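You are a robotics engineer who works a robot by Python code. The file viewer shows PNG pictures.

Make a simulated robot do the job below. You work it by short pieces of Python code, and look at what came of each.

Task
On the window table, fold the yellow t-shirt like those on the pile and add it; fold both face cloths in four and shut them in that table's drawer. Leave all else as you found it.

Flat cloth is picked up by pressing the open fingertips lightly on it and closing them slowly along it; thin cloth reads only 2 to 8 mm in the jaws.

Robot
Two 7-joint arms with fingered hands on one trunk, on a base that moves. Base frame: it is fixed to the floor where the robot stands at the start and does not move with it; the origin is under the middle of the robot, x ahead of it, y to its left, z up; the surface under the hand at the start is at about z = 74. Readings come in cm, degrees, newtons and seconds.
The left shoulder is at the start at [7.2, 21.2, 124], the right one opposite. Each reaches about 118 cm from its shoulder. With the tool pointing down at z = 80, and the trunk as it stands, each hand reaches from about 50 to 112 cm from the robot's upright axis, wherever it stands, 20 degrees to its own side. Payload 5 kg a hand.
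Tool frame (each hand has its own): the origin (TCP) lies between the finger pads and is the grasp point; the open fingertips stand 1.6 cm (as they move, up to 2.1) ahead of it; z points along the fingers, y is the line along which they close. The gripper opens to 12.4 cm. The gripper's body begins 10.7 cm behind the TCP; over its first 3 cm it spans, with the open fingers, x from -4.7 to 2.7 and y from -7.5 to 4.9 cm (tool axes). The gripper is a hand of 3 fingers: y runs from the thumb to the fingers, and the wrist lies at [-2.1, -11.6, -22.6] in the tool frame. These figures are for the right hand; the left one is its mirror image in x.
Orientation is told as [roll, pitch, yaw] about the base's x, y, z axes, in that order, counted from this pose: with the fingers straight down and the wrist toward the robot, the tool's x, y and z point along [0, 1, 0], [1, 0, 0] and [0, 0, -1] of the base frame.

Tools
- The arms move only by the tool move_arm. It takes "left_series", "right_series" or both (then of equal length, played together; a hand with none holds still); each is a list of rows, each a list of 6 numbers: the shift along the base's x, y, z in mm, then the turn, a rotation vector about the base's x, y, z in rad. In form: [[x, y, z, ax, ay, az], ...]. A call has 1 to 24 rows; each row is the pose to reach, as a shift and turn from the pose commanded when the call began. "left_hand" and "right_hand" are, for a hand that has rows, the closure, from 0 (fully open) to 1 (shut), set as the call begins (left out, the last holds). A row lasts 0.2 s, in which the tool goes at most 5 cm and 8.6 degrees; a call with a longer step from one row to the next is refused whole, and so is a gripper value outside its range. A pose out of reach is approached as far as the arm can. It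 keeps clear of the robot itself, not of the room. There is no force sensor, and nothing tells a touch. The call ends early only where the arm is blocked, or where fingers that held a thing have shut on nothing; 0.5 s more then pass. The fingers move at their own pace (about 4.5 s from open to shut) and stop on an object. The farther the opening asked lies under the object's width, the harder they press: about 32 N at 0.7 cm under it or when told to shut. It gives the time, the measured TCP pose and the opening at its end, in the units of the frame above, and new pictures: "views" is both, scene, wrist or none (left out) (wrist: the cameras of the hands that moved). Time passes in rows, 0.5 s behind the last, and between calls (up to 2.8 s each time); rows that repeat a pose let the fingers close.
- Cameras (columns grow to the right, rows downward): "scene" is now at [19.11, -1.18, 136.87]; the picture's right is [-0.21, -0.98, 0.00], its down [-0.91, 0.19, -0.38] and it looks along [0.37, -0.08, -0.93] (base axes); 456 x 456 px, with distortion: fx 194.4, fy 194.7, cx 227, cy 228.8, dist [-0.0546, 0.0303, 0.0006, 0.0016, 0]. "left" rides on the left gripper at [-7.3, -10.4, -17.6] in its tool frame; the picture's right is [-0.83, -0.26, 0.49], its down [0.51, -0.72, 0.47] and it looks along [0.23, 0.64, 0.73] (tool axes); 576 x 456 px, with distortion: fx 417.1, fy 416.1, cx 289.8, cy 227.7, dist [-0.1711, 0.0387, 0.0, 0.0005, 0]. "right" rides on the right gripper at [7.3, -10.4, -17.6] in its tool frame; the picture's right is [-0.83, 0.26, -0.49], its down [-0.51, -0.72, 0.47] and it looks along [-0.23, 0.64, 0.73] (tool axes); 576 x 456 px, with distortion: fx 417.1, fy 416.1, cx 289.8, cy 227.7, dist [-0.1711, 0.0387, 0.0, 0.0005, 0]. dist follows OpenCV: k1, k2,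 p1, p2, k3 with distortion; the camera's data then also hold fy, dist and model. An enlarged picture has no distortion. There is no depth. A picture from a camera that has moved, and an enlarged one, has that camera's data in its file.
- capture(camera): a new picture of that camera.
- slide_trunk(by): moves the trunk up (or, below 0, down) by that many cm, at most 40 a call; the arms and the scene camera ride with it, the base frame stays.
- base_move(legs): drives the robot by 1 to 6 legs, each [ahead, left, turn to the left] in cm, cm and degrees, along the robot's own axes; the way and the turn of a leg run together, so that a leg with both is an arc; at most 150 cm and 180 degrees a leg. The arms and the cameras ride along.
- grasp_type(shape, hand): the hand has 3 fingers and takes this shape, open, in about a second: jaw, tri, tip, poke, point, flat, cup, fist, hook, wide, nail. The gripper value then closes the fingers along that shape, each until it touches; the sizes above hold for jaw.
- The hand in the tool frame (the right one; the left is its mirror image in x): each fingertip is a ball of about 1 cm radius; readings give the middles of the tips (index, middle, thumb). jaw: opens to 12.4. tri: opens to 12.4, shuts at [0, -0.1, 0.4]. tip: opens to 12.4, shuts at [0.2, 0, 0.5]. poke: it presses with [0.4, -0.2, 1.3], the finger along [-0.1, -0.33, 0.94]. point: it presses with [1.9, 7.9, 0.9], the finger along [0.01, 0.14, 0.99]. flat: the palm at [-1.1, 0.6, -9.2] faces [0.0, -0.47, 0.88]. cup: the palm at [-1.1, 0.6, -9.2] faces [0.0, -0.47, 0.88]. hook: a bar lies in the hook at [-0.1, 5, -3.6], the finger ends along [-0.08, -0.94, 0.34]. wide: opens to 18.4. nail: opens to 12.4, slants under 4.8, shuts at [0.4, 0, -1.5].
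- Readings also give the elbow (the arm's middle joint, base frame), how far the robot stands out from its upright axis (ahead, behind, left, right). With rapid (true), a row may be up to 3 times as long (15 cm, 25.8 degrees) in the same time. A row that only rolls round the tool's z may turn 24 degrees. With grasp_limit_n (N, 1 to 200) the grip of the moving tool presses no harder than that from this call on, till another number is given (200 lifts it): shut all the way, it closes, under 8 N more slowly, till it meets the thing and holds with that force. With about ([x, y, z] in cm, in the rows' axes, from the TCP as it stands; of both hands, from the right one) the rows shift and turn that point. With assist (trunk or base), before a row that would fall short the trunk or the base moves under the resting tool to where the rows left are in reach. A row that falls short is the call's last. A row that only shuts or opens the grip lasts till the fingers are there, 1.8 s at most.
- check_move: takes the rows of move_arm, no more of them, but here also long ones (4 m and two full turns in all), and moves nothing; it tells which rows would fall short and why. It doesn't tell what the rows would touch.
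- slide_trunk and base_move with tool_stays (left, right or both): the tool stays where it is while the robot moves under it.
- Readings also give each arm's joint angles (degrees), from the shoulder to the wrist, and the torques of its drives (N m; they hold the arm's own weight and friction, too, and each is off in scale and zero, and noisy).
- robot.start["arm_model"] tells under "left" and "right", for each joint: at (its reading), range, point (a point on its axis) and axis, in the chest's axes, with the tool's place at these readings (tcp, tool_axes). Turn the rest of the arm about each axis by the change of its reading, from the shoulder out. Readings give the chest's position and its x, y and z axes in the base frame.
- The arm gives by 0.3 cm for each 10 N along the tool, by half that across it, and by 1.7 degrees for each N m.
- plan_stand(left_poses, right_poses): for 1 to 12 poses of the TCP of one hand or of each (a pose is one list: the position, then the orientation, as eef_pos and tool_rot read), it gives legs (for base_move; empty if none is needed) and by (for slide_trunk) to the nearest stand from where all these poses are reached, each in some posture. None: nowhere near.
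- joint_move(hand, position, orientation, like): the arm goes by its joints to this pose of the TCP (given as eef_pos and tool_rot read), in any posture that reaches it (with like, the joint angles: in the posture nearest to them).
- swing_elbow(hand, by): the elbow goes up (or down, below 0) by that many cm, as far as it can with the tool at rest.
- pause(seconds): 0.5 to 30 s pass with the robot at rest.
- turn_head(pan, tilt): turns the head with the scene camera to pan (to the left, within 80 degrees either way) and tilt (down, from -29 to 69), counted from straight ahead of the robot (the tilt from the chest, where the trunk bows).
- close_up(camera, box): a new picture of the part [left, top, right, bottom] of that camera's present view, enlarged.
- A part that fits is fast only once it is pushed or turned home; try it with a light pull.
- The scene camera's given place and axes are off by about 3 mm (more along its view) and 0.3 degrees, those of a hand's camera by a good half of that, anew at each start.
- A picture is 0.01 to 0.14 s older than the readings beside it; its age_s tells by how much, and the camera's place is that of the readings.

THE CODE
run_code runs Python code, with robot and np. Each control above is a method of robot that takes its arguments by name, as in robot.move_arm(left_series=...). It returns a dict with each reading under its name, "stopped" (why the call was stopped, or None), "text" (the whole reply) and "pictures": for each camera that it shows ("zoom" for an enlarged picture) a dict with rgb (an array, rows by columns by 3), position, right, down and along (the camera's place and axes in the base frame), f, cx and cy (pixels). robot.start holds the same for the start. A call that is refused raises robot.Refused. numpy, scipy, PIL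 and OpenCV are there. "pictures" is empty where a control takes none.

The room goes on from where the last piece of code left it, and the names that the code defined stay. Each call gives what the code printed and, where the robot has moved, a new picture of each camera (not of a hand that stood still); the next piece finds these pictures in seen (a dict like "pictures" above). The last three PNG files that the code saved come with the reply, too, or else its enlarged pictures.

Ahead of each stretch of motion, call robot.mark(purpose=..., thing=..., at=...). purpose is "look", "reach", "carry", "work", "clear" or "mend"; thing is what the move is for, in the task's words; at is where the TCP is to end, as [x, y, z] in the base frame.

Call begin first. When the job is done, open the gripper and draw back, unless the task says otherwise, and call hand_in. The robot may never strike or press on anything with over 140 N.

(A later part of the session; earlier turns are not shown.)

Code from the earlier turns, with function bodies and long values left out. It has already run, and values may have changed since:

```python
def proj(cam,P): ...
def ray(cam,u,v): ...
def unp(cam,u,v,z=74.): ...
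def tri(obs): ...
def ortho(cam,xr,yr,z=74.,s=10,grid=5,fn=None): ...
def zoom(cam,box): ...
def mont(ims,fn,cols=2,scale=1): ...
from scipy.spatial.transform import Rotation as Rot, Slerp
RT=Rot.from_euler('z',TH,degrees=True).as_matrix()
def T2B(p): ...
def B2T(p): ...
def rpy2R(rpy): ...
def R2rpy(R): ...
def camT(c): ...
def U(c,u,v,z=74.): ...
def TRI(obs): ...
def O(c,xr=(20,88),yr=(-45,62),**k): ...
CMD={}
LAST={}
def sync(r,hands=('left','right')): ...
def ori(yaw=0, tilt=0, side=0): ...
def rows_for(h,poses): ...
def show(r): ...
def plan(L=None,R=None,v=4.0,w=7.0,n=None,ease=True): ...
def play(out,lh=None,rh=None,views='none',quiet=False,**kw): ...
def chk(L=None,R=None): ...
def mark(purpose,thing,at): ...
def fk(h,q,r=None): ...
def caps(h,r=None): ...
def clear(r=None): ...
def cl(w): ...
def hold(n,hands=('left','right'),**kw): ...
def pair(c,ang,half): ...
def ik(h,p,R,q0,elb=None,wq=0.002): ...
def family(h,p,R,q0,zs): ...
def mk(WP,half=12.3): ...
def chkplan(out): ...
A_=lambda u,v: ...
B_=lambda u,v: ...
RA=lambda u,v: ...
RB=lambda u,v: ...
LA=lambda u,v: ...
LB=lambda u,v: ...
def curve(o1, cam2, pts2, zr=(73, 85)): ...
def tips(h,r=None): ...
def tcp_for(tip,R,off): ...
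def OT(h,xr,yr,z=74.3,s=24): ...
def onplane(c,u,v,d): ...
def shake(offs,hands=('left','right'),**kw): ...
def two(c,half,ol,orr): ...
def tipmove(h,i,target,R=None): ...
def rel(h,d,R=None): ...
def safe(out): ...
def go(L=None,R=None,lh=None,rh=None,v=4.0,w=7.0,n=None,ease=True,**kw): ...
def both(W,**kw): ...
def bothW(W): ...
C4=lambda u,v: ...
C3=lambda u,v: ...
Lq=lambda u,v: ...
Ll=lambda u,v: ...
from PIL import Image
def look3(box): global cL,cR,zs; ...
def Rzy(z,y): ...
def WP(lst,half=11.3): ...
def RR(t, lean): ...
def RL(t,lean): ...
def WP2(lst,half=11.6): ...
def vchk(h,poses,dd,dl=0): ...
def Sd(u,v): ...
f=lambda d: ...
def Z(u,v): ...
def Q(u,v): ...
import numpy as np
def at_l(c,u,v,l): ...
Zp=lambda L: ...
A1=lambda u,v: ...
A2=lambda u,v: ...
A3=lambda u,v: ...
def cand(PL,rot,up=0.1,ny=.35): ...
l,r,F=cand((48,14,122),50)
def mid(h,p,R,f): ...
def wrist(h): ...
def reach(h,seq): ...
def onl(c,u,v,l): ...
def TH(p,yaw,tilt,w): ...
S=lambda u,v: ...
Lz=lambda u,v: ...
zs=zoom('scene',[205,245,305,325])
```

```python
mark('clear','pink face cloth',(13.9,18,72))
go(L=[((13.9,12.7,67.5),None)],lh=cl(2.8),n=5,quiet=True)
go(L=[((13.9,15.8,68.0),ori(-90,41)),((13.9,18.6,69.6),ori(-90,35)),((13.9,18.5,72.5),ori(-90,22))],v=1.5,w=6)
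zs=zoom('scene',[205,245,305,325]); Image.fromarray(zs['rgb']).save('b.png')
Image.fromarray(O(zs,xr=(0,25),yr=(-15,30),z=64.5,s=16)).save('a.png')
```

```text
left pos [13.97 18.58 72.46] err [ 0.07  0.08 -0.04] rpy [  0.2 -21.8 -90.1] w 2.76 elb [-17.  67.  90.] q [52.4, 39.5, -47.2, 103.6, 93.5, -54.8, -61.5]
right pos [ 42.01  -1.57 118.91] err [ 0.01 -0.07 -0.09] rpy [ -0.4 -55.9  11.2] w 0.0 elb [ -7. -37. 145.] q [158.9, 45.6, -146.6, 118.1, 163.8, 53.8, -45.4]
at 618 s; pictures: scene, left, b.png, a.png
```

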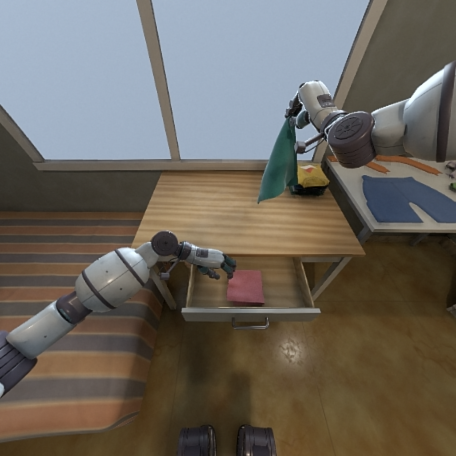

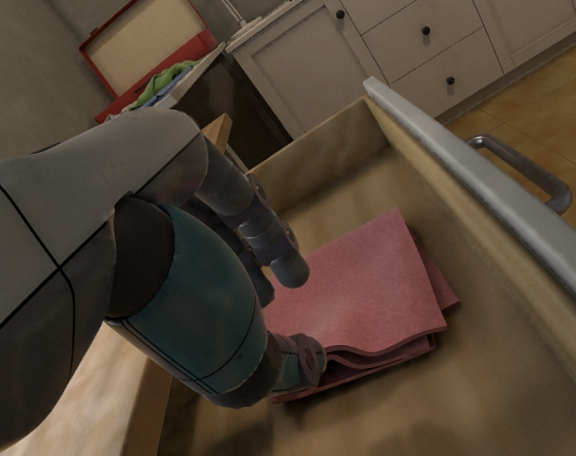

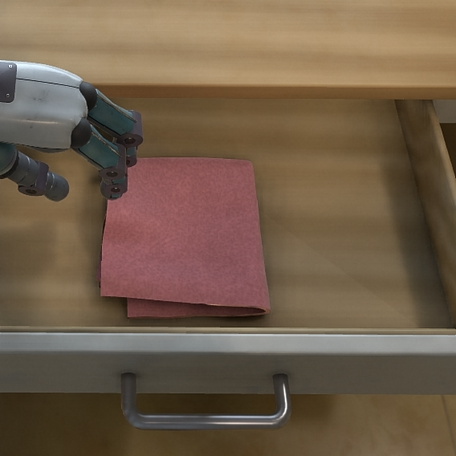

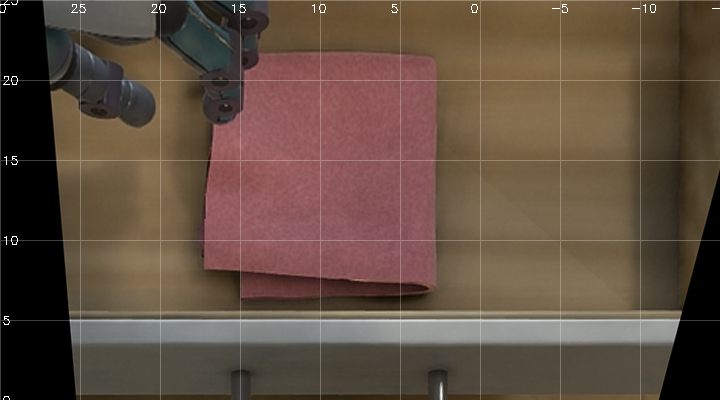

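```python
mark('reach','pink face cloth',(13.7,10.6,65.6))
go(L=[((13.8,13.5,71),ori(-90,8)),((13.7,10.7,67.8),ori(-90,1.5)),((13.7,10.6,65.6),ori(-90,1.5))],v=2,w=6)
zs=zoom('scene',[205,245,305,325]); Image.fromarray(zs['rgb']).save('b.png')
```

```text
left pos [13.75 10.57 65.76] err [ 0.05 -0.03  0.16] rpy [ -0.1  -1.6 -90. ] w 2.77 elb [-10.  58.  89.] q [61.0, 28.5, -61.3, 99.4, 66.1, -60.9, -39.0]
right pos [ 41.97  -1.56 118.95] err [-0.03 -0.06 -0.05] rpy [ -0.4 -55.9  11.2] w 0.0 elb [ -7. -37. 145.] q [158.9, 45.6, -146.6, 118.1, 163.8, 53.8, -45.4]
at 620 s; pictures: scene, left, b.png
```

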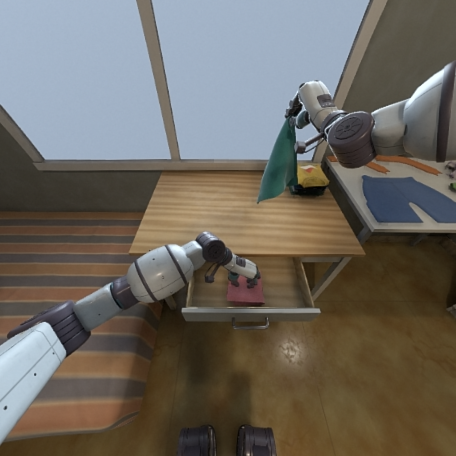

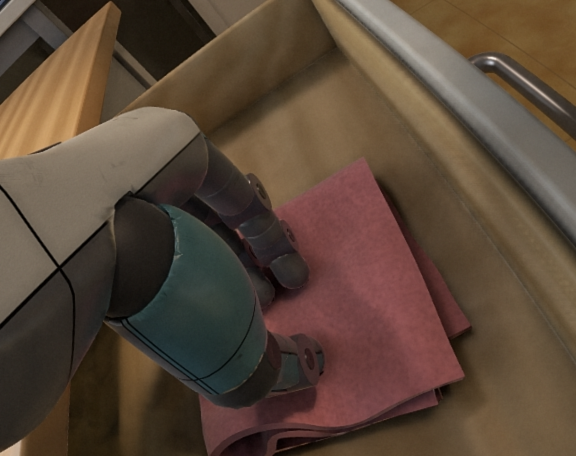

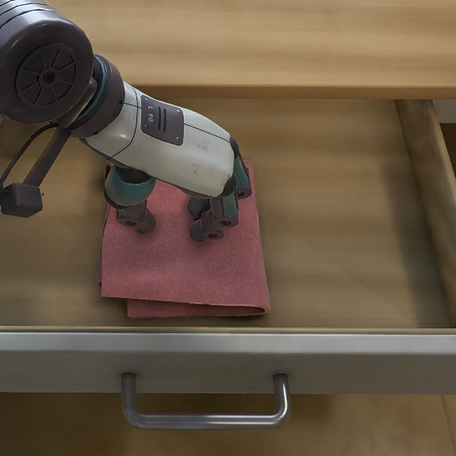

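```python
mark('carry','pink face cloth',(13.7,-3.8,65.55))
go(L=[((13.7,7.2,65.55),None)],v=1.6)
zs=zoom('scene',[205,245,305,325]); Image.fromarray(zs['rgb']).save('b.png')
```

```text
left pos [13.72  7.27 65.73] err [0.02 0.07 0.18] rpy [ -0.1  -1.4 -90. ] w 2.69 elb [-9. 56. 88.] q [61.6, 25.1, -62.2, 98.0, 63.7, -61.3, -36.8]
right pos [ 41.98  -1.56 118.94] err [-0.02 -0.06 -0.06] rpy [ -0.4 -55.9  11.2] w 0.0 elb [ -7. -37. 145.] q [158.9, 45.6, -146.6, 118.1, 163.8, 53.8, -45.4]
at 622 s; pictures: scene, left, b.png
```

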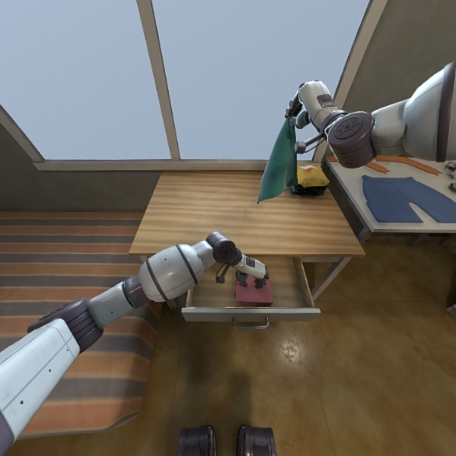

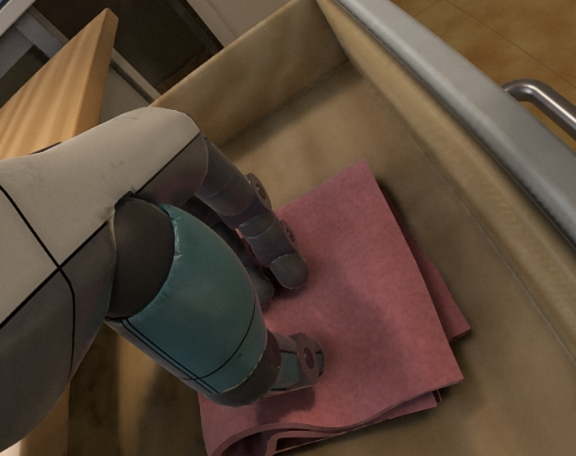

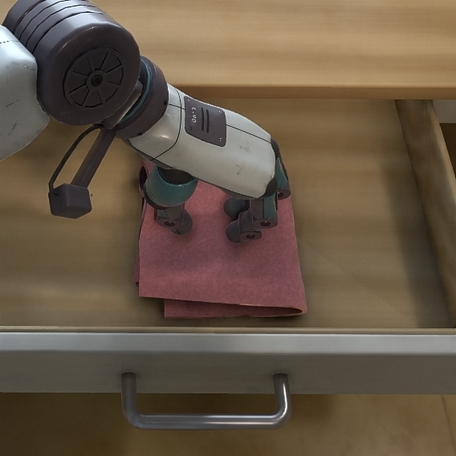

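```python
go(L=[((13.7,-3.7,65.55),None)],v=2.2)
mark('clear','pink face cloth',(14,3,79))
go(L=[((13.7,-3.4,69),ori(-90,3)),((14,3,79),ori(-78,22))],v=3,w=6)
zs=zoom('scene',[225,245,325,325]); Image.fromarray(zs['rgb']).save('b.png')
zg=zoom('scene',[235,105,345,215]); Image.fromarray(zg['rgb']).save('a.png')
```

```text
left pos [13.79 -3.68 65.71] err [0.09 0.02 0.16] rpy [  0.   -1.4 -90. ] w 2.85 elb [-7. 46. 87.] q [63.5, 13.6, -64.9, 90.7, 57.7, -61.6, -32.1]
right pos [ 41.98  -1.55 118.95] err [-0.02 -0.05 -0.05] rpy [ -0.4 -55.9  11.2] w 0.0 elb [ -7. -37. 145.] q [158.9, 45.6, -146.7, 118.1, 163.8, 53.8, -45.4]
left pos [14.02  3.03 79.03] err [0.02 0.03 0.03] rpy [  0.  -21.9 -78.2] w 2.88 elb [-13.  58.  87.] q [56.0, 27.1, -52.0, 111.0, 63.5, -50.5, -26.1]
right pos [ 42.01  -1.57 118.93] err [ 0.01 -0.07 -0.07] rpy [ -0.4 -55.9  11.2] w 0.0 elb [ -7. -37. 145.] q [158.8, 45.6, -146.6, 118.1, 163.8, 53.8, -45.4]
at 626 s; pictures: scene, left, b.png, a.png
```

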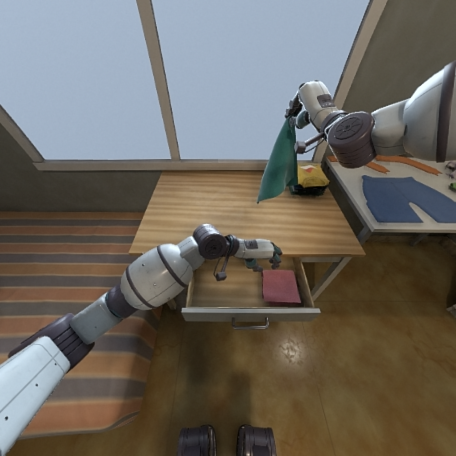

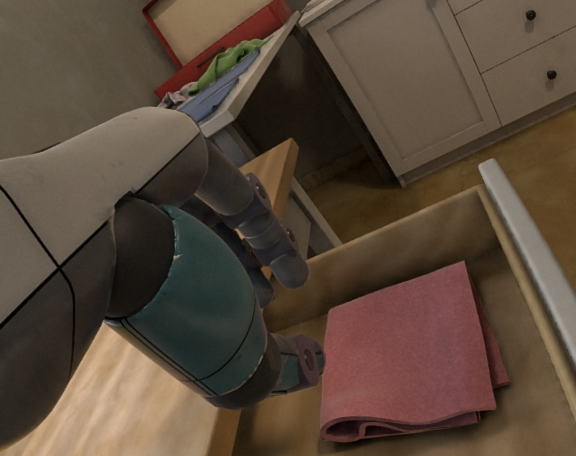

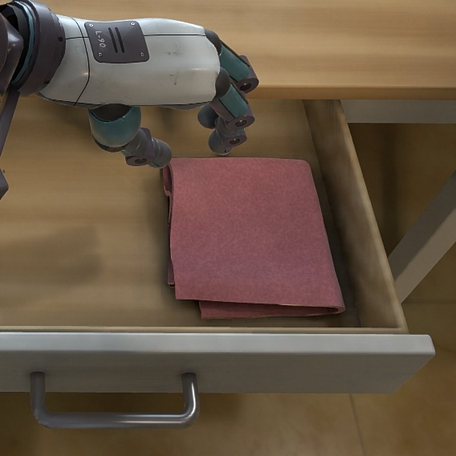

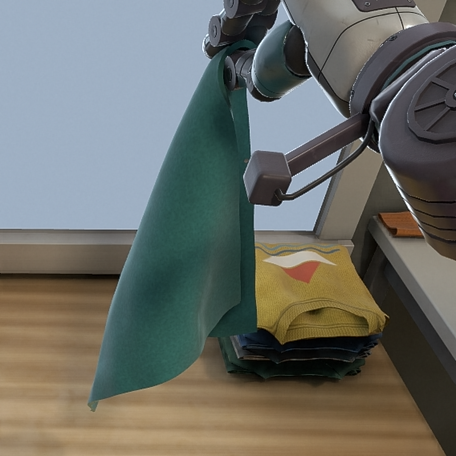

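```python
Rl=Rzy((.95,.05,-.28),(0,1,.15))
Rr=ori(-28,14,-15)
out=plan(L=[mid('left',(16,10,88),Rl,.4),((24,16,93),Rl)],R=[mid('right',(43,5,117.5),Rr,.5),((44,11,116),Rr)],v=3,w=7)
chkplan(out)
```

```text
24 right hand would fall short: row 1, 2, 3, 4, 5, 6, 7, 8, 9, 10, 11, 12, 13, 14, 15, 16, 17, 18, 19, 20, 21, 22, 23, 24 (row 1: joint 3, 5 at its end (1 is at the shoulder); short by 0.4 cm and 2.0 degrees; another posture of the arm reaches the last pose; with assist the robot looks for a place from which the rows are in reach)
at 626 s; pictures: scene
```

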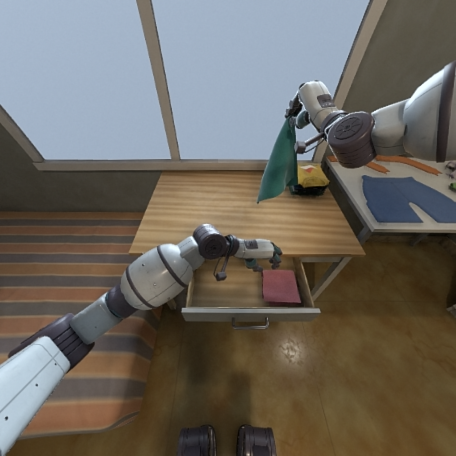

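```python
from scipy.optimize import least_squares
rng=np.array(robot.start['arm_model']['right']['range'])
def ik(h,p,R,q0,w=0.002):
    def f(q):
        P,Rq=fk(h,q,LAST); return np.r_[(B2T(P[7])-p),Rot.from_matrix(RT.T@Rq@R.T).as_rotvec()*30,w*(q-q0)]
    s=least_squares(f,q0,bounds=(rng[:,0]+3,rng[:,1]-3)); return s.x,np.abs(s.fun[:6]).max()
q0=np.array(LAST['right_joint angles'])
P,Rq=fk('right',q0,LAST); print(B2T(P[7]),R2rpy(RT.T@Rq))
qt,e=ik('right',np.array([44,11,116.]),Rr,np.array([125,15,-85,70,60,-95,50.]))
print(qt.round(0),e)
for f in np.linspace(0,1,9):
    P,Rq=fk('right',q0+(qt-q0)*f,LAST); Rq=RT.T@Rq; print(round(f,2),B2T(P[7]).round(0),'z',Rq[:,2].round(2),'y',Rq[:,1].round(2),'elb',B2T(P[3]).round(0))
```

```text
[ 40.06  12.65 118.88] [ -0.33 -55.82  30.81]
[ 129.   28.  -95.   81.   49. -112.   86.] 0.00038207855785543643
0.0 [ 40.  13. 119.] z [ 0.71  0.42 -0.56] y [0.48 0.29 0.83] elb [  5. -37. 145.]
0.12 [ 35.  23. 118.] z [ 0.42  0.65 -0.64] y [0.46 0.45 0.76] elb [  7. -35. 144.]
0.25 [ 29.  28. 116.] z [ 0.13  0.63 -0.76] y [0.44 0.66 0.62] elb [  9. -32. 143.]
0.38 [ 27.  29. 112.] z [-0.06  0.44 -0.89] y [0.43 0.82 0.38] elb [ 10. -30. 142.]
0.5 [ 27.  28. 109.] z [-0.12  0.19 -0.97] y [0.51 0.85 0.11] elb [ 11. -28. 140.]
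0.62 [ 31.  25. 107.] z [-0.11 -0.03 -0.99] y [ 0.69  0.72 -0.1 ] elb [ 12. -26. 139.]
0.75 [ 36.  21. 108.] z [-0.07 -0.18 -0.98] y [ 0.9   0.41 -0.14] elb [ 13. -23. 137.]
0.88 [ 41.  16. 111.] z [-0.   -0.28 -0.96] y [ 1.   -0.01  0.  ] elb [ 14. -21. 135.]
1.0 [ 44.  11. 116.] z [ 0.08 -0.34 -0.94] y [ 0.86 -0.46  0.24] elb [ 15. -19. 133.]
at 626 s; pictures: none, as the robot has not moved
```

```python
def ik(h,p,R,q0,w=0.002):
    def f(q):
        P,Rq=fk(h,q,LAST); return np.r_[(P[7]-p),Rot.from_matrix(Rq@R.T).as_rotvec()*30,w*(q-q0)]
    s=least_squares(f,q0,bounds=(rng[:,0]+3,rng[:,1]-3)); return s.x,np.abs(s.fun[:6]).max()
for Rr,pt in [(ori(-28,14,-15),(44,11,118)),(ori(-25,25,-12),(44,11,118))]:
  for qi in ([125,15,-85,70,60,-95,50.],[140,30,-120,90,80,-80,50.]):
    qt,e=ik('right',np.array(pt,float),Rr,np.array(qi))
    print(qt.round(0),e)
    for f in np.linspace(0,1,7):
        P,Rq=fk('right',q0+(qt-q0)*f,LAST); print('  ',round(f,2),P[7].round(0),'z',Rq[:,2].round(2),'y',Rq[:,1].round(2),'elb',P[3].round(0))
```

```text
[ 127.   20.  -88.   85.   46. -109.   79.] 0.0003155287810019074
   0.0 [ 42.  -2. 119.] z [ 0.81  0.16 -0.56] y [0.55 0.11 0.83] elb [ -7. -37. 145.]
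   0.17 [ 38.  15. 118.] z [ 0.52  0.53 -0.67] y [0.56 0.37 0.74] elb [ -4. -34. 144.]
   0.33 [ 33.  23. 114.] z [ 0.17  0.49 -0.85] y [0.57 0.65 0.49] elb [ -0. -30. 143.]
   0.5 [ 32.  24. 110.] z [-0.    0.21 -0.98] y [0.64 0.75 0.16] elb [  3. -27. 141.]
   0.67 [ 36.  21. 109.] z [-0.03 -0.08 -1.  ] y [ 0.83  0.56 -0.07] elb [  6. -24. 138.]
   0.83 [ 41.  16. 112.] z [ 0.01 -0.26 -0.97] y [ 0.99  0.1  -0.02] elb [  8. -20. 135.]
   1.0 [ 44.  11. 118.] z [ 0.08 -0.34 -0.94] y [ 0.86 -0.46  0.24] elb [ 10. -17. 132.]
[ 146.   15. -117.   85.   69.  -91.   90.] 0.0003321180722910885
   0.0 [ 42.  -2. 119.] z [ 0.81  0.16 -0.56] y [0.55 0.11 0.83] elb [ -7. -37. 145.]
   0.17 [ 40.  12. 118.] z [ 0.55  0.5  -0.67] y [0.62 0.3  0.73] elb [ -5. -33. 146.]
   0.33 [ 36.  19. 114.] z [ 0.19  0.51 -0.84] y [0.7  0.52 0.48] elb [ -2. -30. 146.]
   0.5 [ 34.  20. 110.] z [-0.05  0.28 -0.96] y [0.79 0.59 0.13] elb [  1. -26. 147.]
   0.67 [ 36.  17. 109.] z [-0.14  0.02 -0.99] y [ 0.91  0.39 -0.12] elb [  3. -22. 147.]
   0.83 [ 40.  14. 111.] z [-0.09 -0.19 -0.98] y [ 1.   -0.03 -0.08] elb [  5. -18. 146.]
   1.0 [ 44.  11. 118.] z [ 0.08 -0.34 -0.94] y [ 0.86 -0.46  0.24] elb [  6. -13. 145.]
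[ 125.   22.  -90.   93.   35. -107.   83.] 0.0004418051100054688
   0.0 [ 42.  -2. 119.] z [ 0.81  0.16 -0.56] y [0.55 0.11 0.83] elb [ -7. -37. 145.]
   0.17 [ 37.  15. 117.] z [ 0.51  0.54 -0.67] y [0.56 0.39 0.73] elb [ -4. -34. 144.]
   0.33 [ 31.  23. 112.] z [ 0.15  0.49 -0.86] y [0.55 0.68 0.49] elb [ -0. -31. 142.]
   0.5 [ 30.  23. 107.] z [ 0.    0.19 -0.98] y [0.6  0.78 0.15] elb [  3. -28. 140.]
   0.67 [ 34.  20. 106.] z [ 0.03 -0.11 -0.99] y [ 0.8   0.6  -0.04] elb [  5. -25. 137.]
   0.83 [ 40.  16. 111.] z [ 0.14 -0.28 -0.95] y [0.98 0.16 0.09] elb [  8. -22. 134.]
   1.0 [ 44.  11. 118.] z [ 0.29 -0.36 -0.89] y [ 0.82 -0.38  0.42] elb [ 10. -19. 131.]
[ 145.   18. -116.   93.   56.  -92.   97.] 0.0005316594107180815
   0.0 [ 42.  -2. 119.] z [ 0.81  0.16 -0.56] y [0.55 0.11 0.83] elb [ -7. -37. 145.]
   0.17 [ 38.  13. 118.] z [ 0.53  0.52 -0.67] y [0.61 0.32 0.73] elb [ -5. -34. 146.]
   0.33 [ 33.  20. 113.] z [ 0.16  0.51 -0.85] y [0.68 0.56 0.46] elb [ -2. -30. 146.]
   0.5 [ 31.  20. 108.] z [-0.07  0.25 -0.97] y [0.76 0.63 0.11] elb [  0. -27. 146.]
   0.67 [ 33.  17. 106.] z [-0.1  -0.03 -0.99] y [ 0.9   0.42 -0.11] elb [  3. -23. 146.]
   0.83 [ 39.  13. 110.] z [ 0.02 -0.23 -0.97] y [1.   0.01 0.02] elb [  4. -20. 145.]
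   1.0 [ 44.  11. 118.] z [ 0.29 -0.36 -0.89] y [ 0.82 -0.38  0.42] elb [  6. -16. 144.]
at 626 s; pictures: none, as the robot has not moved
```

```python
Rr=ori(-28,14,-15); pt=np.array([43,14,118.])
qt,e=ik('right',pt,Rr,np.array([132,18,-98,85,55,-100,80.])); print(qt.round(),e)
mark('carry','green face cloth',pt)
r=robot.joint_move(hand='right',position=[float(x) for x in T2B(pt)],orientation=[float(x) for x in R2rpy(RT@Rr)],like=[float(x) for x in qt])
LAST.update(r); CMD['right']=(pt,Rr); show(r); print(LAST['right_fingertips'])
zg=zoom('scene',[180,105,290,215]); Image.fromarray(zg['rgb']).save('a.png')
```

```text
[ 134.   17.  -98.   84.   55. -105.   85.] 5.036652091655002e-05
Traceback (most recent call last):
  File "code266", line 4, in <module>
    r=robot.joint_move(hand='right',position=[float(x) for x in T2B(pt)],orientation=[float(x) for x in R2rpy(RT@Rr)],like=[float(x) for x in qt])
Refused: it found no way there; nothing moved
at 626 s; pictures: scene
```

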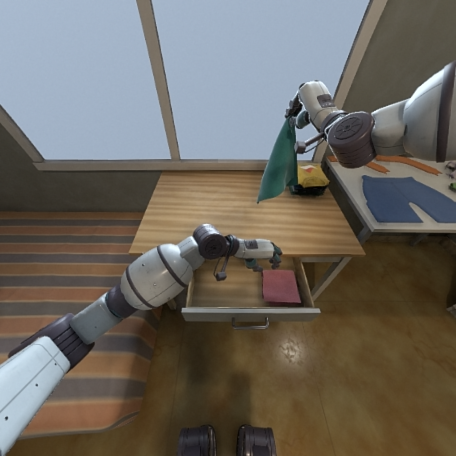

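```python
cands={}
for name,bul,keepz in [('joint',1,0),('flat',1,1),('half',.5,1),('line',0,1)]:
    W_=[]
    for f in np.linspace(0,1,9)[1:]:
        P,Rq=fk('right',q0+(qt-q0)*f,LAST); ln=CMD['right'][0]*(1-f)+pt*f
        p=ln+(P[7]-ln)*bul
        if keepz: p[2]=ln[2]-3*np.sin(np.pi*f)
        W_.append((p,Rq))
    W_[-1]=(pt,Rr)
    out=plan(R=W_,v=4.2,w=7.8); cands[name]=out; print(name); 
    N=len(out['right']); idx=np.unique(np.linspace(0,N-1,min(N,24)).round().astype(int))
    print(N,reach('right',[out['right'][i] for i in idx]))
```

```text
joint
24 ok
flat
24 ok
half
24 ok
line
24 ok
at 626 s; pictures: scene
```

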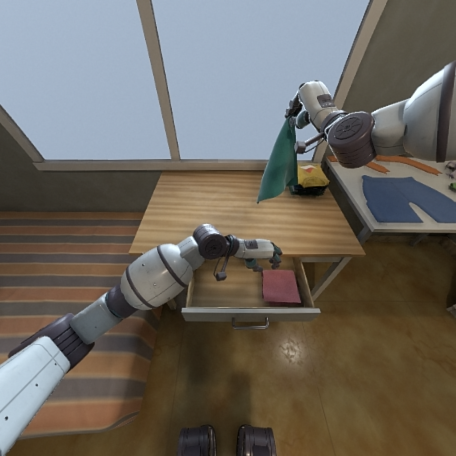

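```python
outL=plan(L=[mid('left',(16,11,88),Rl,.4),((24,17,96),Rl)],n=24)
print(len(outL['left']))
out=dict(cands['line']); out['left']=outL['left']
mark('reach','green face cloth',(24,17,96))
play(safe(out),lh=cl(5.5))
print(LAST['right_fingertips'],clear())
look3([180,105,290,215])
```

```text
24
left pos [24.01 16.9  95.98] err [ 0.01 -0.1  -0.02] rpy [-73.4  -8.8  90.3] w 5.4 elb [-25.  33.  77.] q [36.8, -3.8, -43.9, 113.5, -76.6, -90.7, 129.7]
right pos [ 42.94  14.05 118.1 ] err [-0.06  0.05  0.1 ] rpy [-15.2 -14.  -27.7] w 0.0 elb [  6. -11. 147.] q [147.7, 12.0, -118.3, 84.1, 72.1, -91.0, 91.4]
[[1.0, 0.29, 0.44], [-1.61, 0.2, 0.44], [-0.1, -1.07, 0.45]] [(22.2, 'fing', 'fing'), (27.1, 'cam', 'fore')]
at 635 s; pictures: scene, right, left, m.png
```

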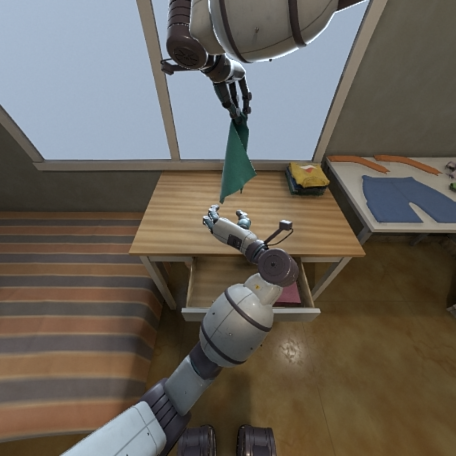

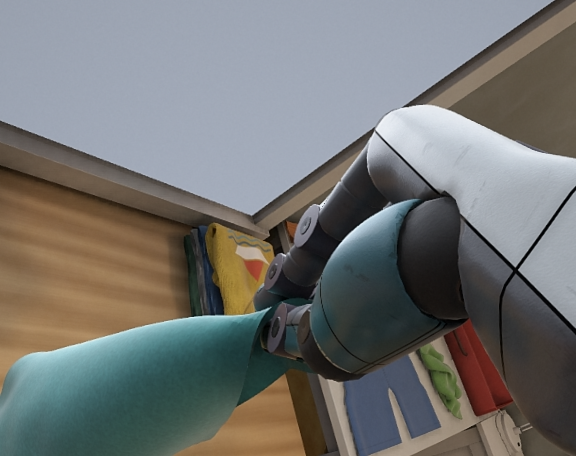

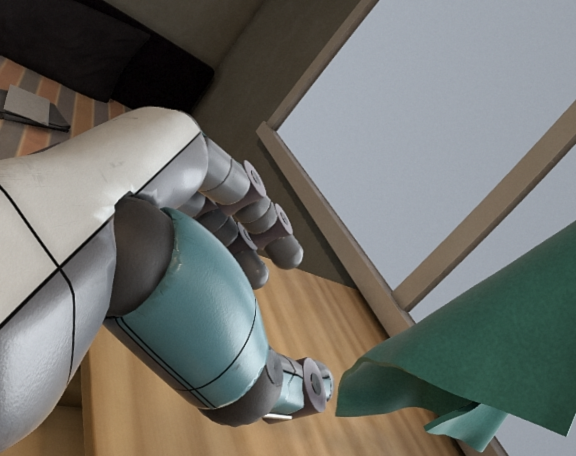

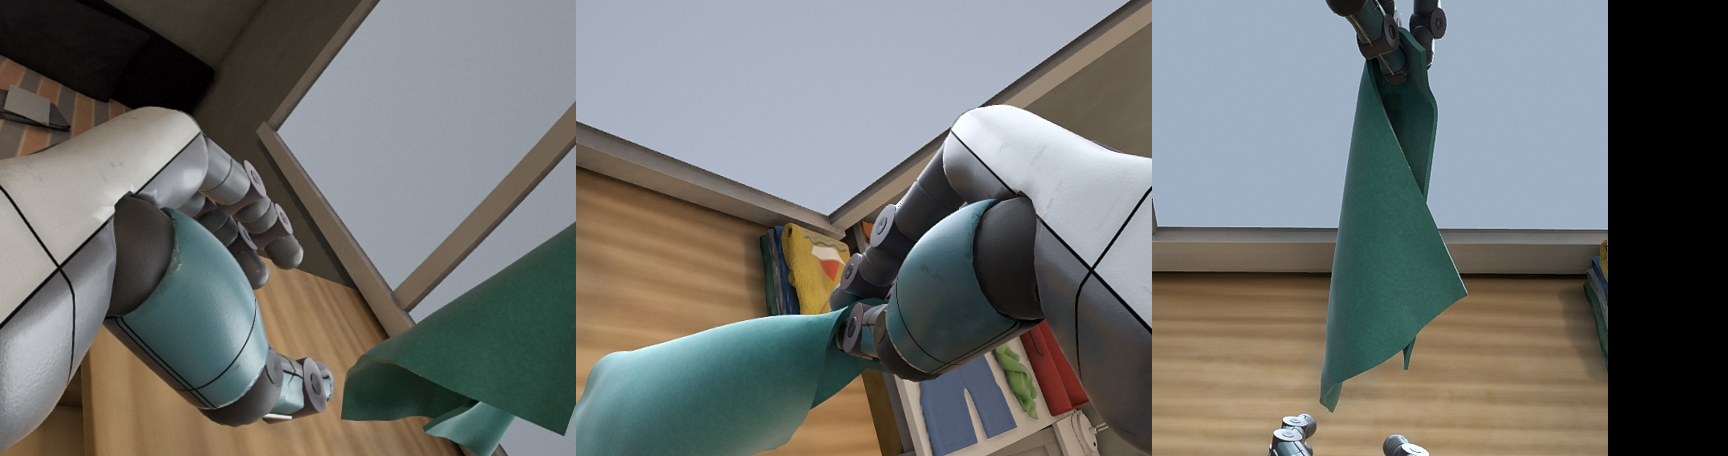

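```python
cL=robot.capture(camera='left')['pictures']['left']; cR=robot.capture(camera='right')['pictures']['right']
zs=zoom('scene',[200,140,275,215])
mont([cL,cR],'a.png',scale=1.2); mont([zs],'b.png',cols=1,scale=1.5)
```

```text
at 637 s; pictures: a.png, b.png
```

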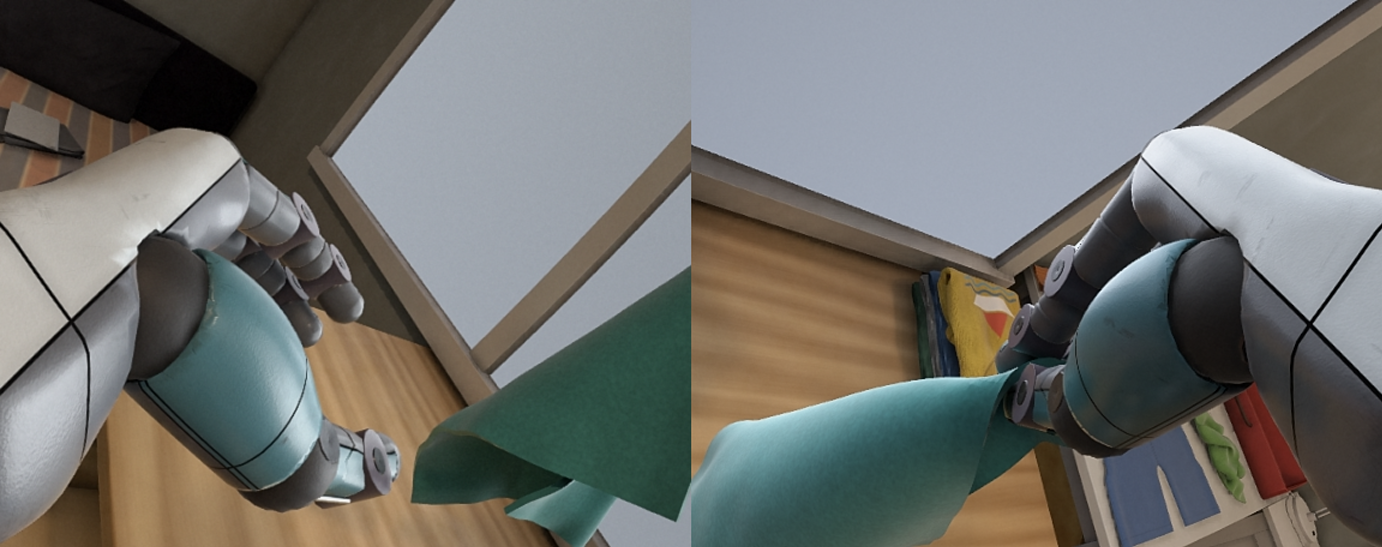

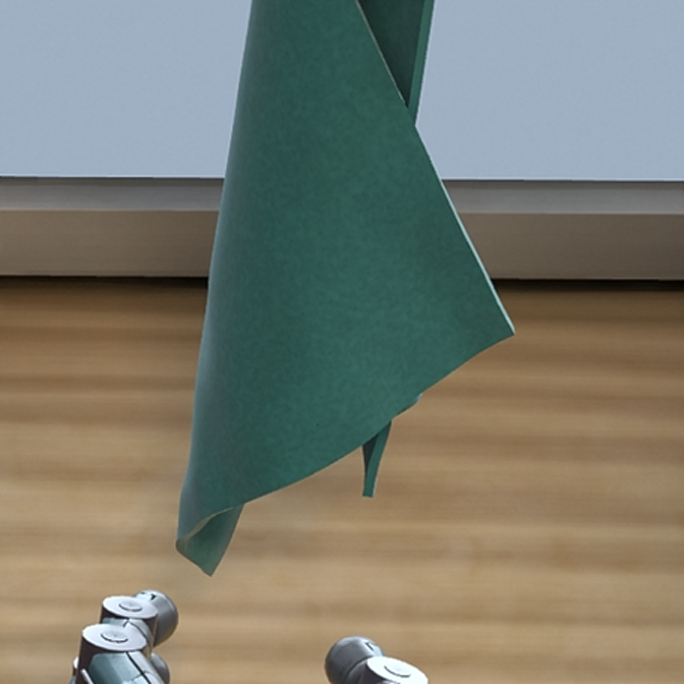

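```python
S=lambda u,v:(zs,u/1.5,v/1.5); Lc=lambda u,v:(cL,u/1.2,v/1.2)
print('corner',TRI([S(514,334),Lc(676,520)]),'bottom',TRI([S(210,575),Lc(412,503)]))
low=np.array([(676,520),(620,498),(560,472),(500,447),(465,433),(440,432)])/1.2
for uv in [(480,352),(440,378),(400,410),(340,458),(270,495)]: print('low',curve(S(*uv),cL,low,zr=(82,102)))
up=np.array([(676,520),(691,485),(720,420)])/1.2
for uv in [(500,305),(485,272)]: print('up',curve(S(*uv),cL,up,zr=(88,106)))
print('far',TRI([S(368,495),Lc(506,512)]),TRI([S(420,398),Lc(582,547)]))
```

```text
corner (array([39.46,  6.79, 99.87]), array([0.04, 0.04])) bottom (array([45.25, 19.4 , 82.09]), array([0.21, 0.21]))
low (array([39.46,  8.04, 99.05]), np.float64(0.1))
low (array([39.04,  9.61, 98.1 ]), np.float64(0.5))
low (array([37.96, 11.23, 97.3 ]), np.float64(0.3))
low (array([36.49, 13.66, 96.  ]), np.float64(0.6))
low (array([36.51, 16.48, 94.1 ]), np.float64(0.0))
up (array([ 36.81,   7.88, 102.85]), np.float64(0.1))
up (array([ 38.05,   8.41, 103.5 ]), np.float64(0.1))
far (array([38.58, 12.35, 92.35]), array([0.16, 0.16])) (array([46.63,  9.44, 91.93]), array([0.08, 0.08]))
at 637 s; pictures: none, as the robot has not moved
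```

```python
Rr0=CMD['right'][1]; qn=np.array(LAST['right_joint angles'])
for th in (-55,-65,-75,-85):
  for pt in [(43,14,116),(43,5,115),(46,8,113),(40,0,115)]:
    Rz=Rot.from_euler('z',th,degrees=True).as_matrix()
    q,e=ik('right',np.array(pt,float),Rz@Rr0,qn)
    print(th,pt,q.round(),round(e,2))
```

```text
-55 (43, 14, 116) [ 143.  -11. -144.   44.  112. -112.  110.] 0.22
-55 (43, 5, 115) [ 143.    0. -136.   54.  102. -112.  113.] 0.0
-55 (46, 8, 113) [ 138.   -6. -139.   41.  102. -112.  108.] 0.0
-55 (40, 0, 115) [ 146.    8. -133.   67.   99. -112.  118.] 0.0
-65 (43, 14, 116) [ 144.  -10. -144.   46.  117. -112.  119.] 1.98
-65 (43, 5, 115) [ 144.   -3. -144.   50.  113. -112.  117.] 0.81
-65 (46, 8, 113) [ 139.   -7. -144.   40.  111. -112.  114.] 1.4
-65 (40, 0, 115) [ 147.    3. -143.   59.  112. -112.  120.] 0.0
-75 (43, 14, 116) [ 145.   -8. -144.   48.  123. -112.  128.] 3.81
-75 (43, 5, 115) [ 145.   -1. -144.   51.  118. -112.  126.] 2.69
-75 (46, 8, 113) [ 140.   -5. -144.   42.  116. -112.  123.] 3.33
-75 (40, 0, 115) [ 147.    4. -144.   59.  117. -112.  128.] 1.72
-85 (43, 14, 116) [ 145.   -6. -144.   49.  129. -112.  138.] 5.57
-85 (43, 5, 115) [ 145.    0. -144.   52.  124. -112.  135.] 4.55
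-85 (46, 8, 113) [ 141.   -3. -144.   44.  123. -112.  133.] 5.22
-85 (40, 0, 115) [ 148.    5. -144.   59.  122. -112.  136.] 3.53
at 637 s; pictures: none, as the robot has not moved
```

```python
Rz=Rot.from_euler('z',-45,degrees=True).as_matrix()
Cp=CMD['right'][0]+Rz@np.array([-3.5,-7.2,-18.1])
Rl=Rzy((.86,.46,-.2),(-.47,.88,-.05))
pre=Cp-5.5*Rl[:,2]+[0,0,.3]
mark('reach','green face cloth',pre)
go(L=[(pre,Rl)],R=[(CMD['right'][0],Rz@Rr0)],v=2,w=4.5)
print(Cp,LAST['right_fingertips'],clear())
```

```text
left pos [ 30.66   8.82 101.26] err [-0.03 -0.02 -0.04] rpy [-78.4   2.8 118.6] w 5.4 elb [-12.  18.  88.] q [57.1, -22.4, -40.7, 80.0, -85.3, -115.2, 151.0]
right pos [ 42.92  14.03 118.08] err [-0.08  0.03  0.08] rpy [-15.2 -13.7 -72.7] w 0.0 elb [  8.   2. 142.] q [141.8, -3.8, -124.8, 51.6, 91.6, -115.2, 107.5]
[35.43 11.38 99.9 ] [[1.0, 0.29, 0.44], [-1.67, 0.05, 0.59], [-0.1, -1.07, 0.45]] [(14.4, 'fing', 'fing'), (20.2, 'hand', 'fing')]
at 640 s; pictures: scene, right, left
```

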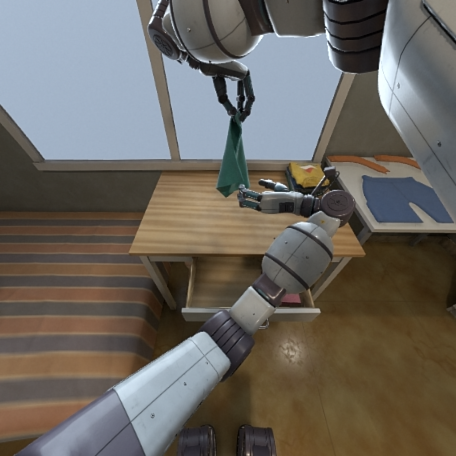

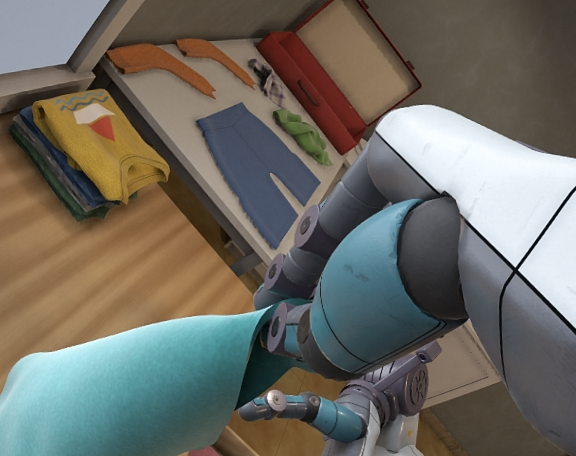

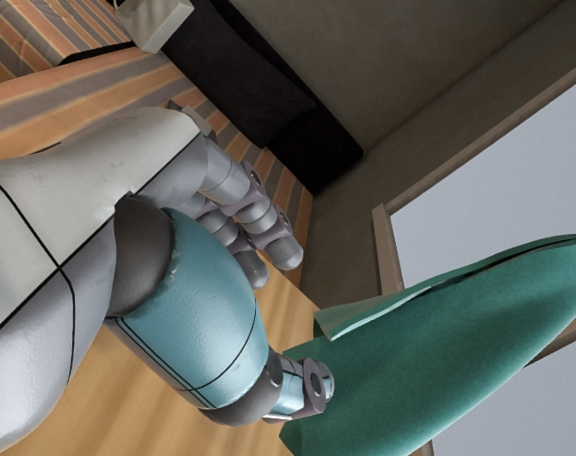

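```python
cL=robot.capture(camera='left')['pictures']['left']; cR=robot.capture(camera='right')['pictures']['right']
zs=zoom('scene',[200,140,275,215])
mont([cL,cR],'a.png',scale=1.2); mont([zs],'b.png',cols=1,scale=1.5); print(tips('left'))
```

```text
[[ 29.54  12.39 101.9 ]
 [ 29.12  12.12  99.44]
 [ 32.7    5.6  101.36]]
at 640 s; pictures: a.png, b.png
```

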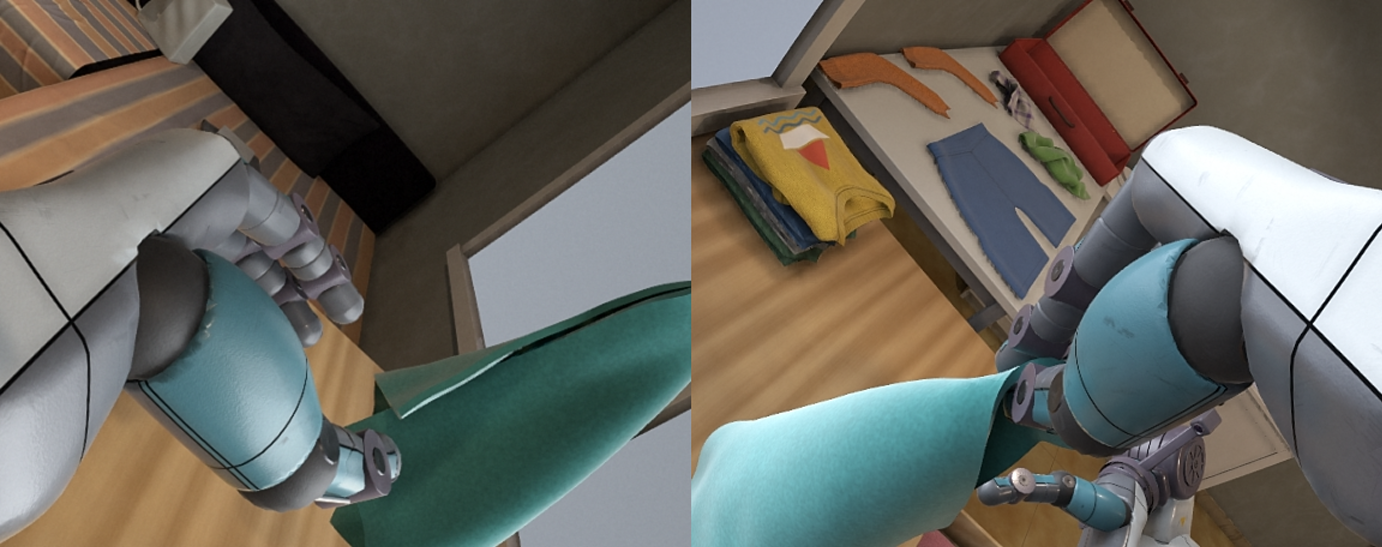

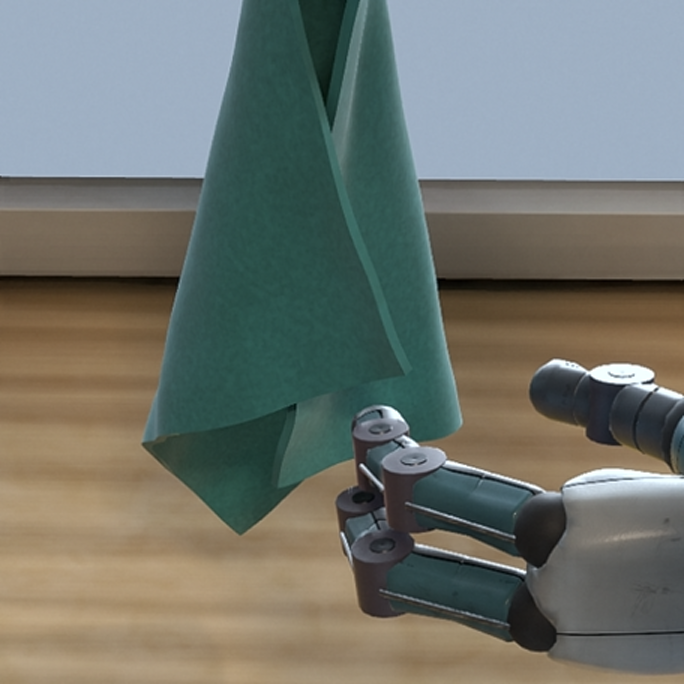

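```python
S=lambda u,v:(zs,u/1.5,v/1.5); Lc=lambda u,v:(cL,u/1.2,v/1.2)
C,e=TRI([S(407,373),Lc(403,416)]); print('corner',C,e)
low=np.array([(403,416),(388,398),(376,376)])/1.2
for uv in [(380,378),(340,388),(300,402)]: print('low',curve(S(*uv),cL,low,zr=(90,102)))
up=np.array([(403,416),(440,398),(480,372),(520,350),(600,318)])/1.2
for uv in [(398,345),(385,310),(368,265),(340,180)]: print('up',curve(S(*uv),cL,up,zr=(95,112)))
print('far',TRI([S(278,487),Lc(363,520)]), TRI([S(278,487),Lc(331,520)]))
```

```text
corner [ 35.83  11.26 100.32] [0.15 0.15]
low (array([36.59, 12.24, 99.75]), np.float64(3.4))
low (array([37.66, 13.72, 98.55]), np.float64(0.2))
low (array([37.99, 15.3 , 97.65]), np.float64(0.2))
up (array([ 36.19,  11.67, 101.5 ]), np.float64(0.3))
up (array([ 36.61,  12.22, 102.75]), np.float64(0.1))
up (array([ 37.01,  12.93, 104.4 ]), np.float64(0.4))
up (array([ 38.17,  14.05, 107.15]), np.float64(0.6))
far (array([46.49, 16.02, 87.02]), array([0.15, 0.15])) (array([45.1 , 15.69, 86.59]), array([1.09, 1.09]))
at 640 s; pictures: none, as the robot has not moved
```

```python
Rl=Rzy((.87,.44,-.2),(-.45,.89,-.03))
tg=np.array([37.3,13.6,101.5])
mark('reach','green face cloth',tg)
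go(L=[((34,11,101.4),Rl),(tg,Rl)],v=1.8)
cL=robot.capture(camera='left')['pictures']['left']
zs=zoom('scene',[200,140,275,215]); mont([cL,zs],'a.png',scale=1.2); print(tips('left'))
```

```text
left pos [ 37.32  13.6  101.51] err [ 0.02 -0.    0.01] rpy [-78.4   1.6 117.3] w 5.4 elb [-6. 24. 90.] q [64.9, -15.0, -42.1, 77.1, -73.2, -115.2, 152.5]
right pos [ 42.94  14.06 118.12] err [-0.06  0.06  0.12] rpy [-15.2 -13.7 -72.6] w 0.0 elb [  8.   2. 142.] q [141.9, -3.8, -124.8, 51.5, 91.5, -115.2, 107.3]
[[ 36.29  17.18 102.23]
 [ 35.84  16.96  99.77]
 [ 39.29  10.33 101.53]]
at 642 s; pictures: scene, left, a.png
```

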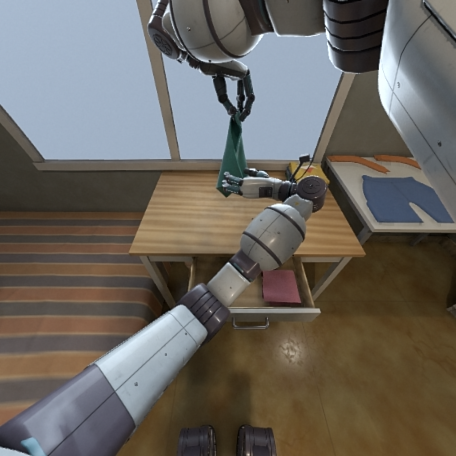

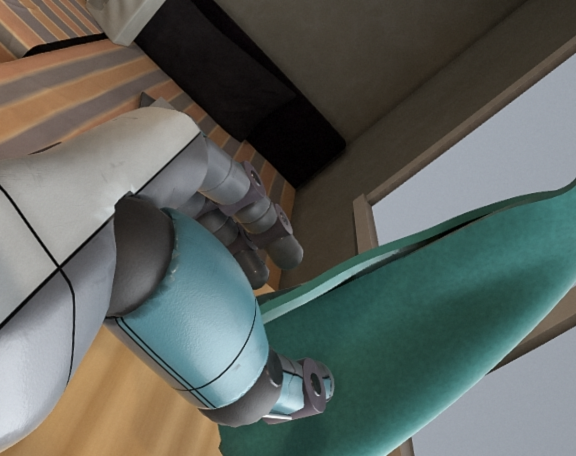

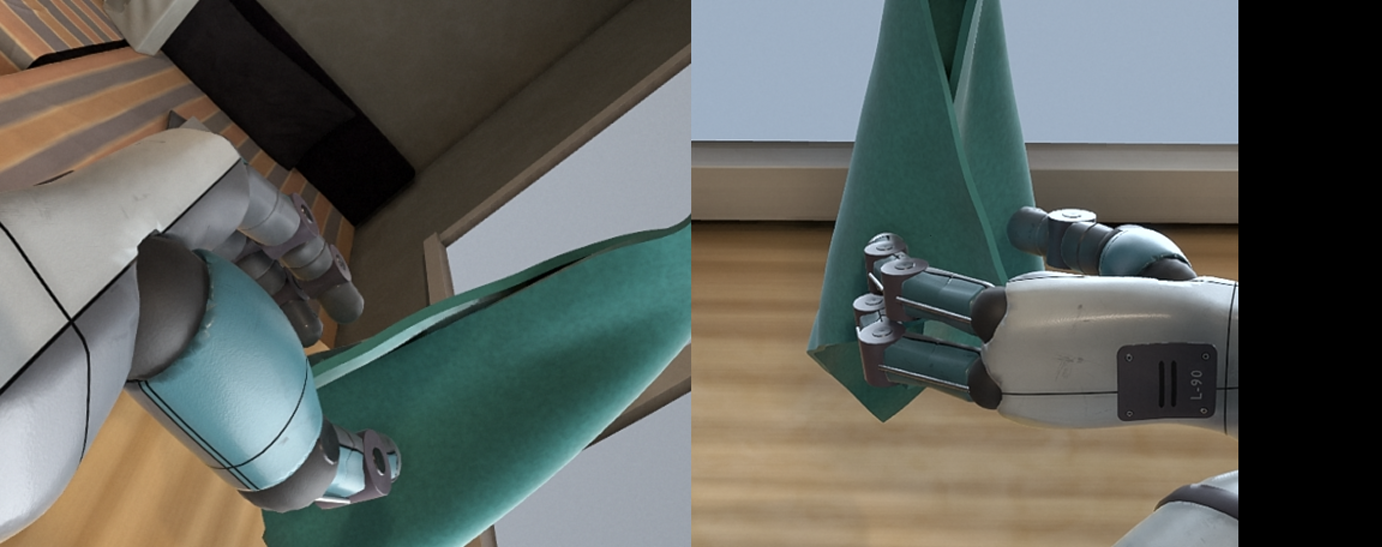

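```python
hold(2,hands=('left',),lh=1,grasp_limit_n=200)
print(LAST['left_fingertips'],LAST['right_fingertips'])
cL=robot.capture(camera='left')['pictures']['left']
zs=zoom('scene',[200,140,275,215]); mont([cL,zs],'a.png',scale=1.2)
```

```text
left pos [ 37.32  13.58 101.5 ] err [ 0.02 -0.02  0.  ] rpy [-78.4   1.6 117.3] w 0.0 elb [-6. 24. 89.] q [64.9, -15.0, -42.1, 77.1, -73.2, -115.2, 152.5]
right pos [ 42.95  14.06 118.12] err [-0.05  0.06  0.12] rpy [-15.2 -13.7 -72.6] w 0.0 elb [  8.   2. 142.] q [141.9, -3.8, -124.8, 51.5, 91.5, -115.2, 107.3]
[[-0.95, 0.52, 0.58], [1.1, 0.3, 0.47], [-0.02, -1.41, 0.43]] [[1.0, 0.29, 0.44], [-1.67, 0.05, 0.59], [-0.1, -1.07, 0.45]]
at 645 s; pictures: scene, left, a.png
```

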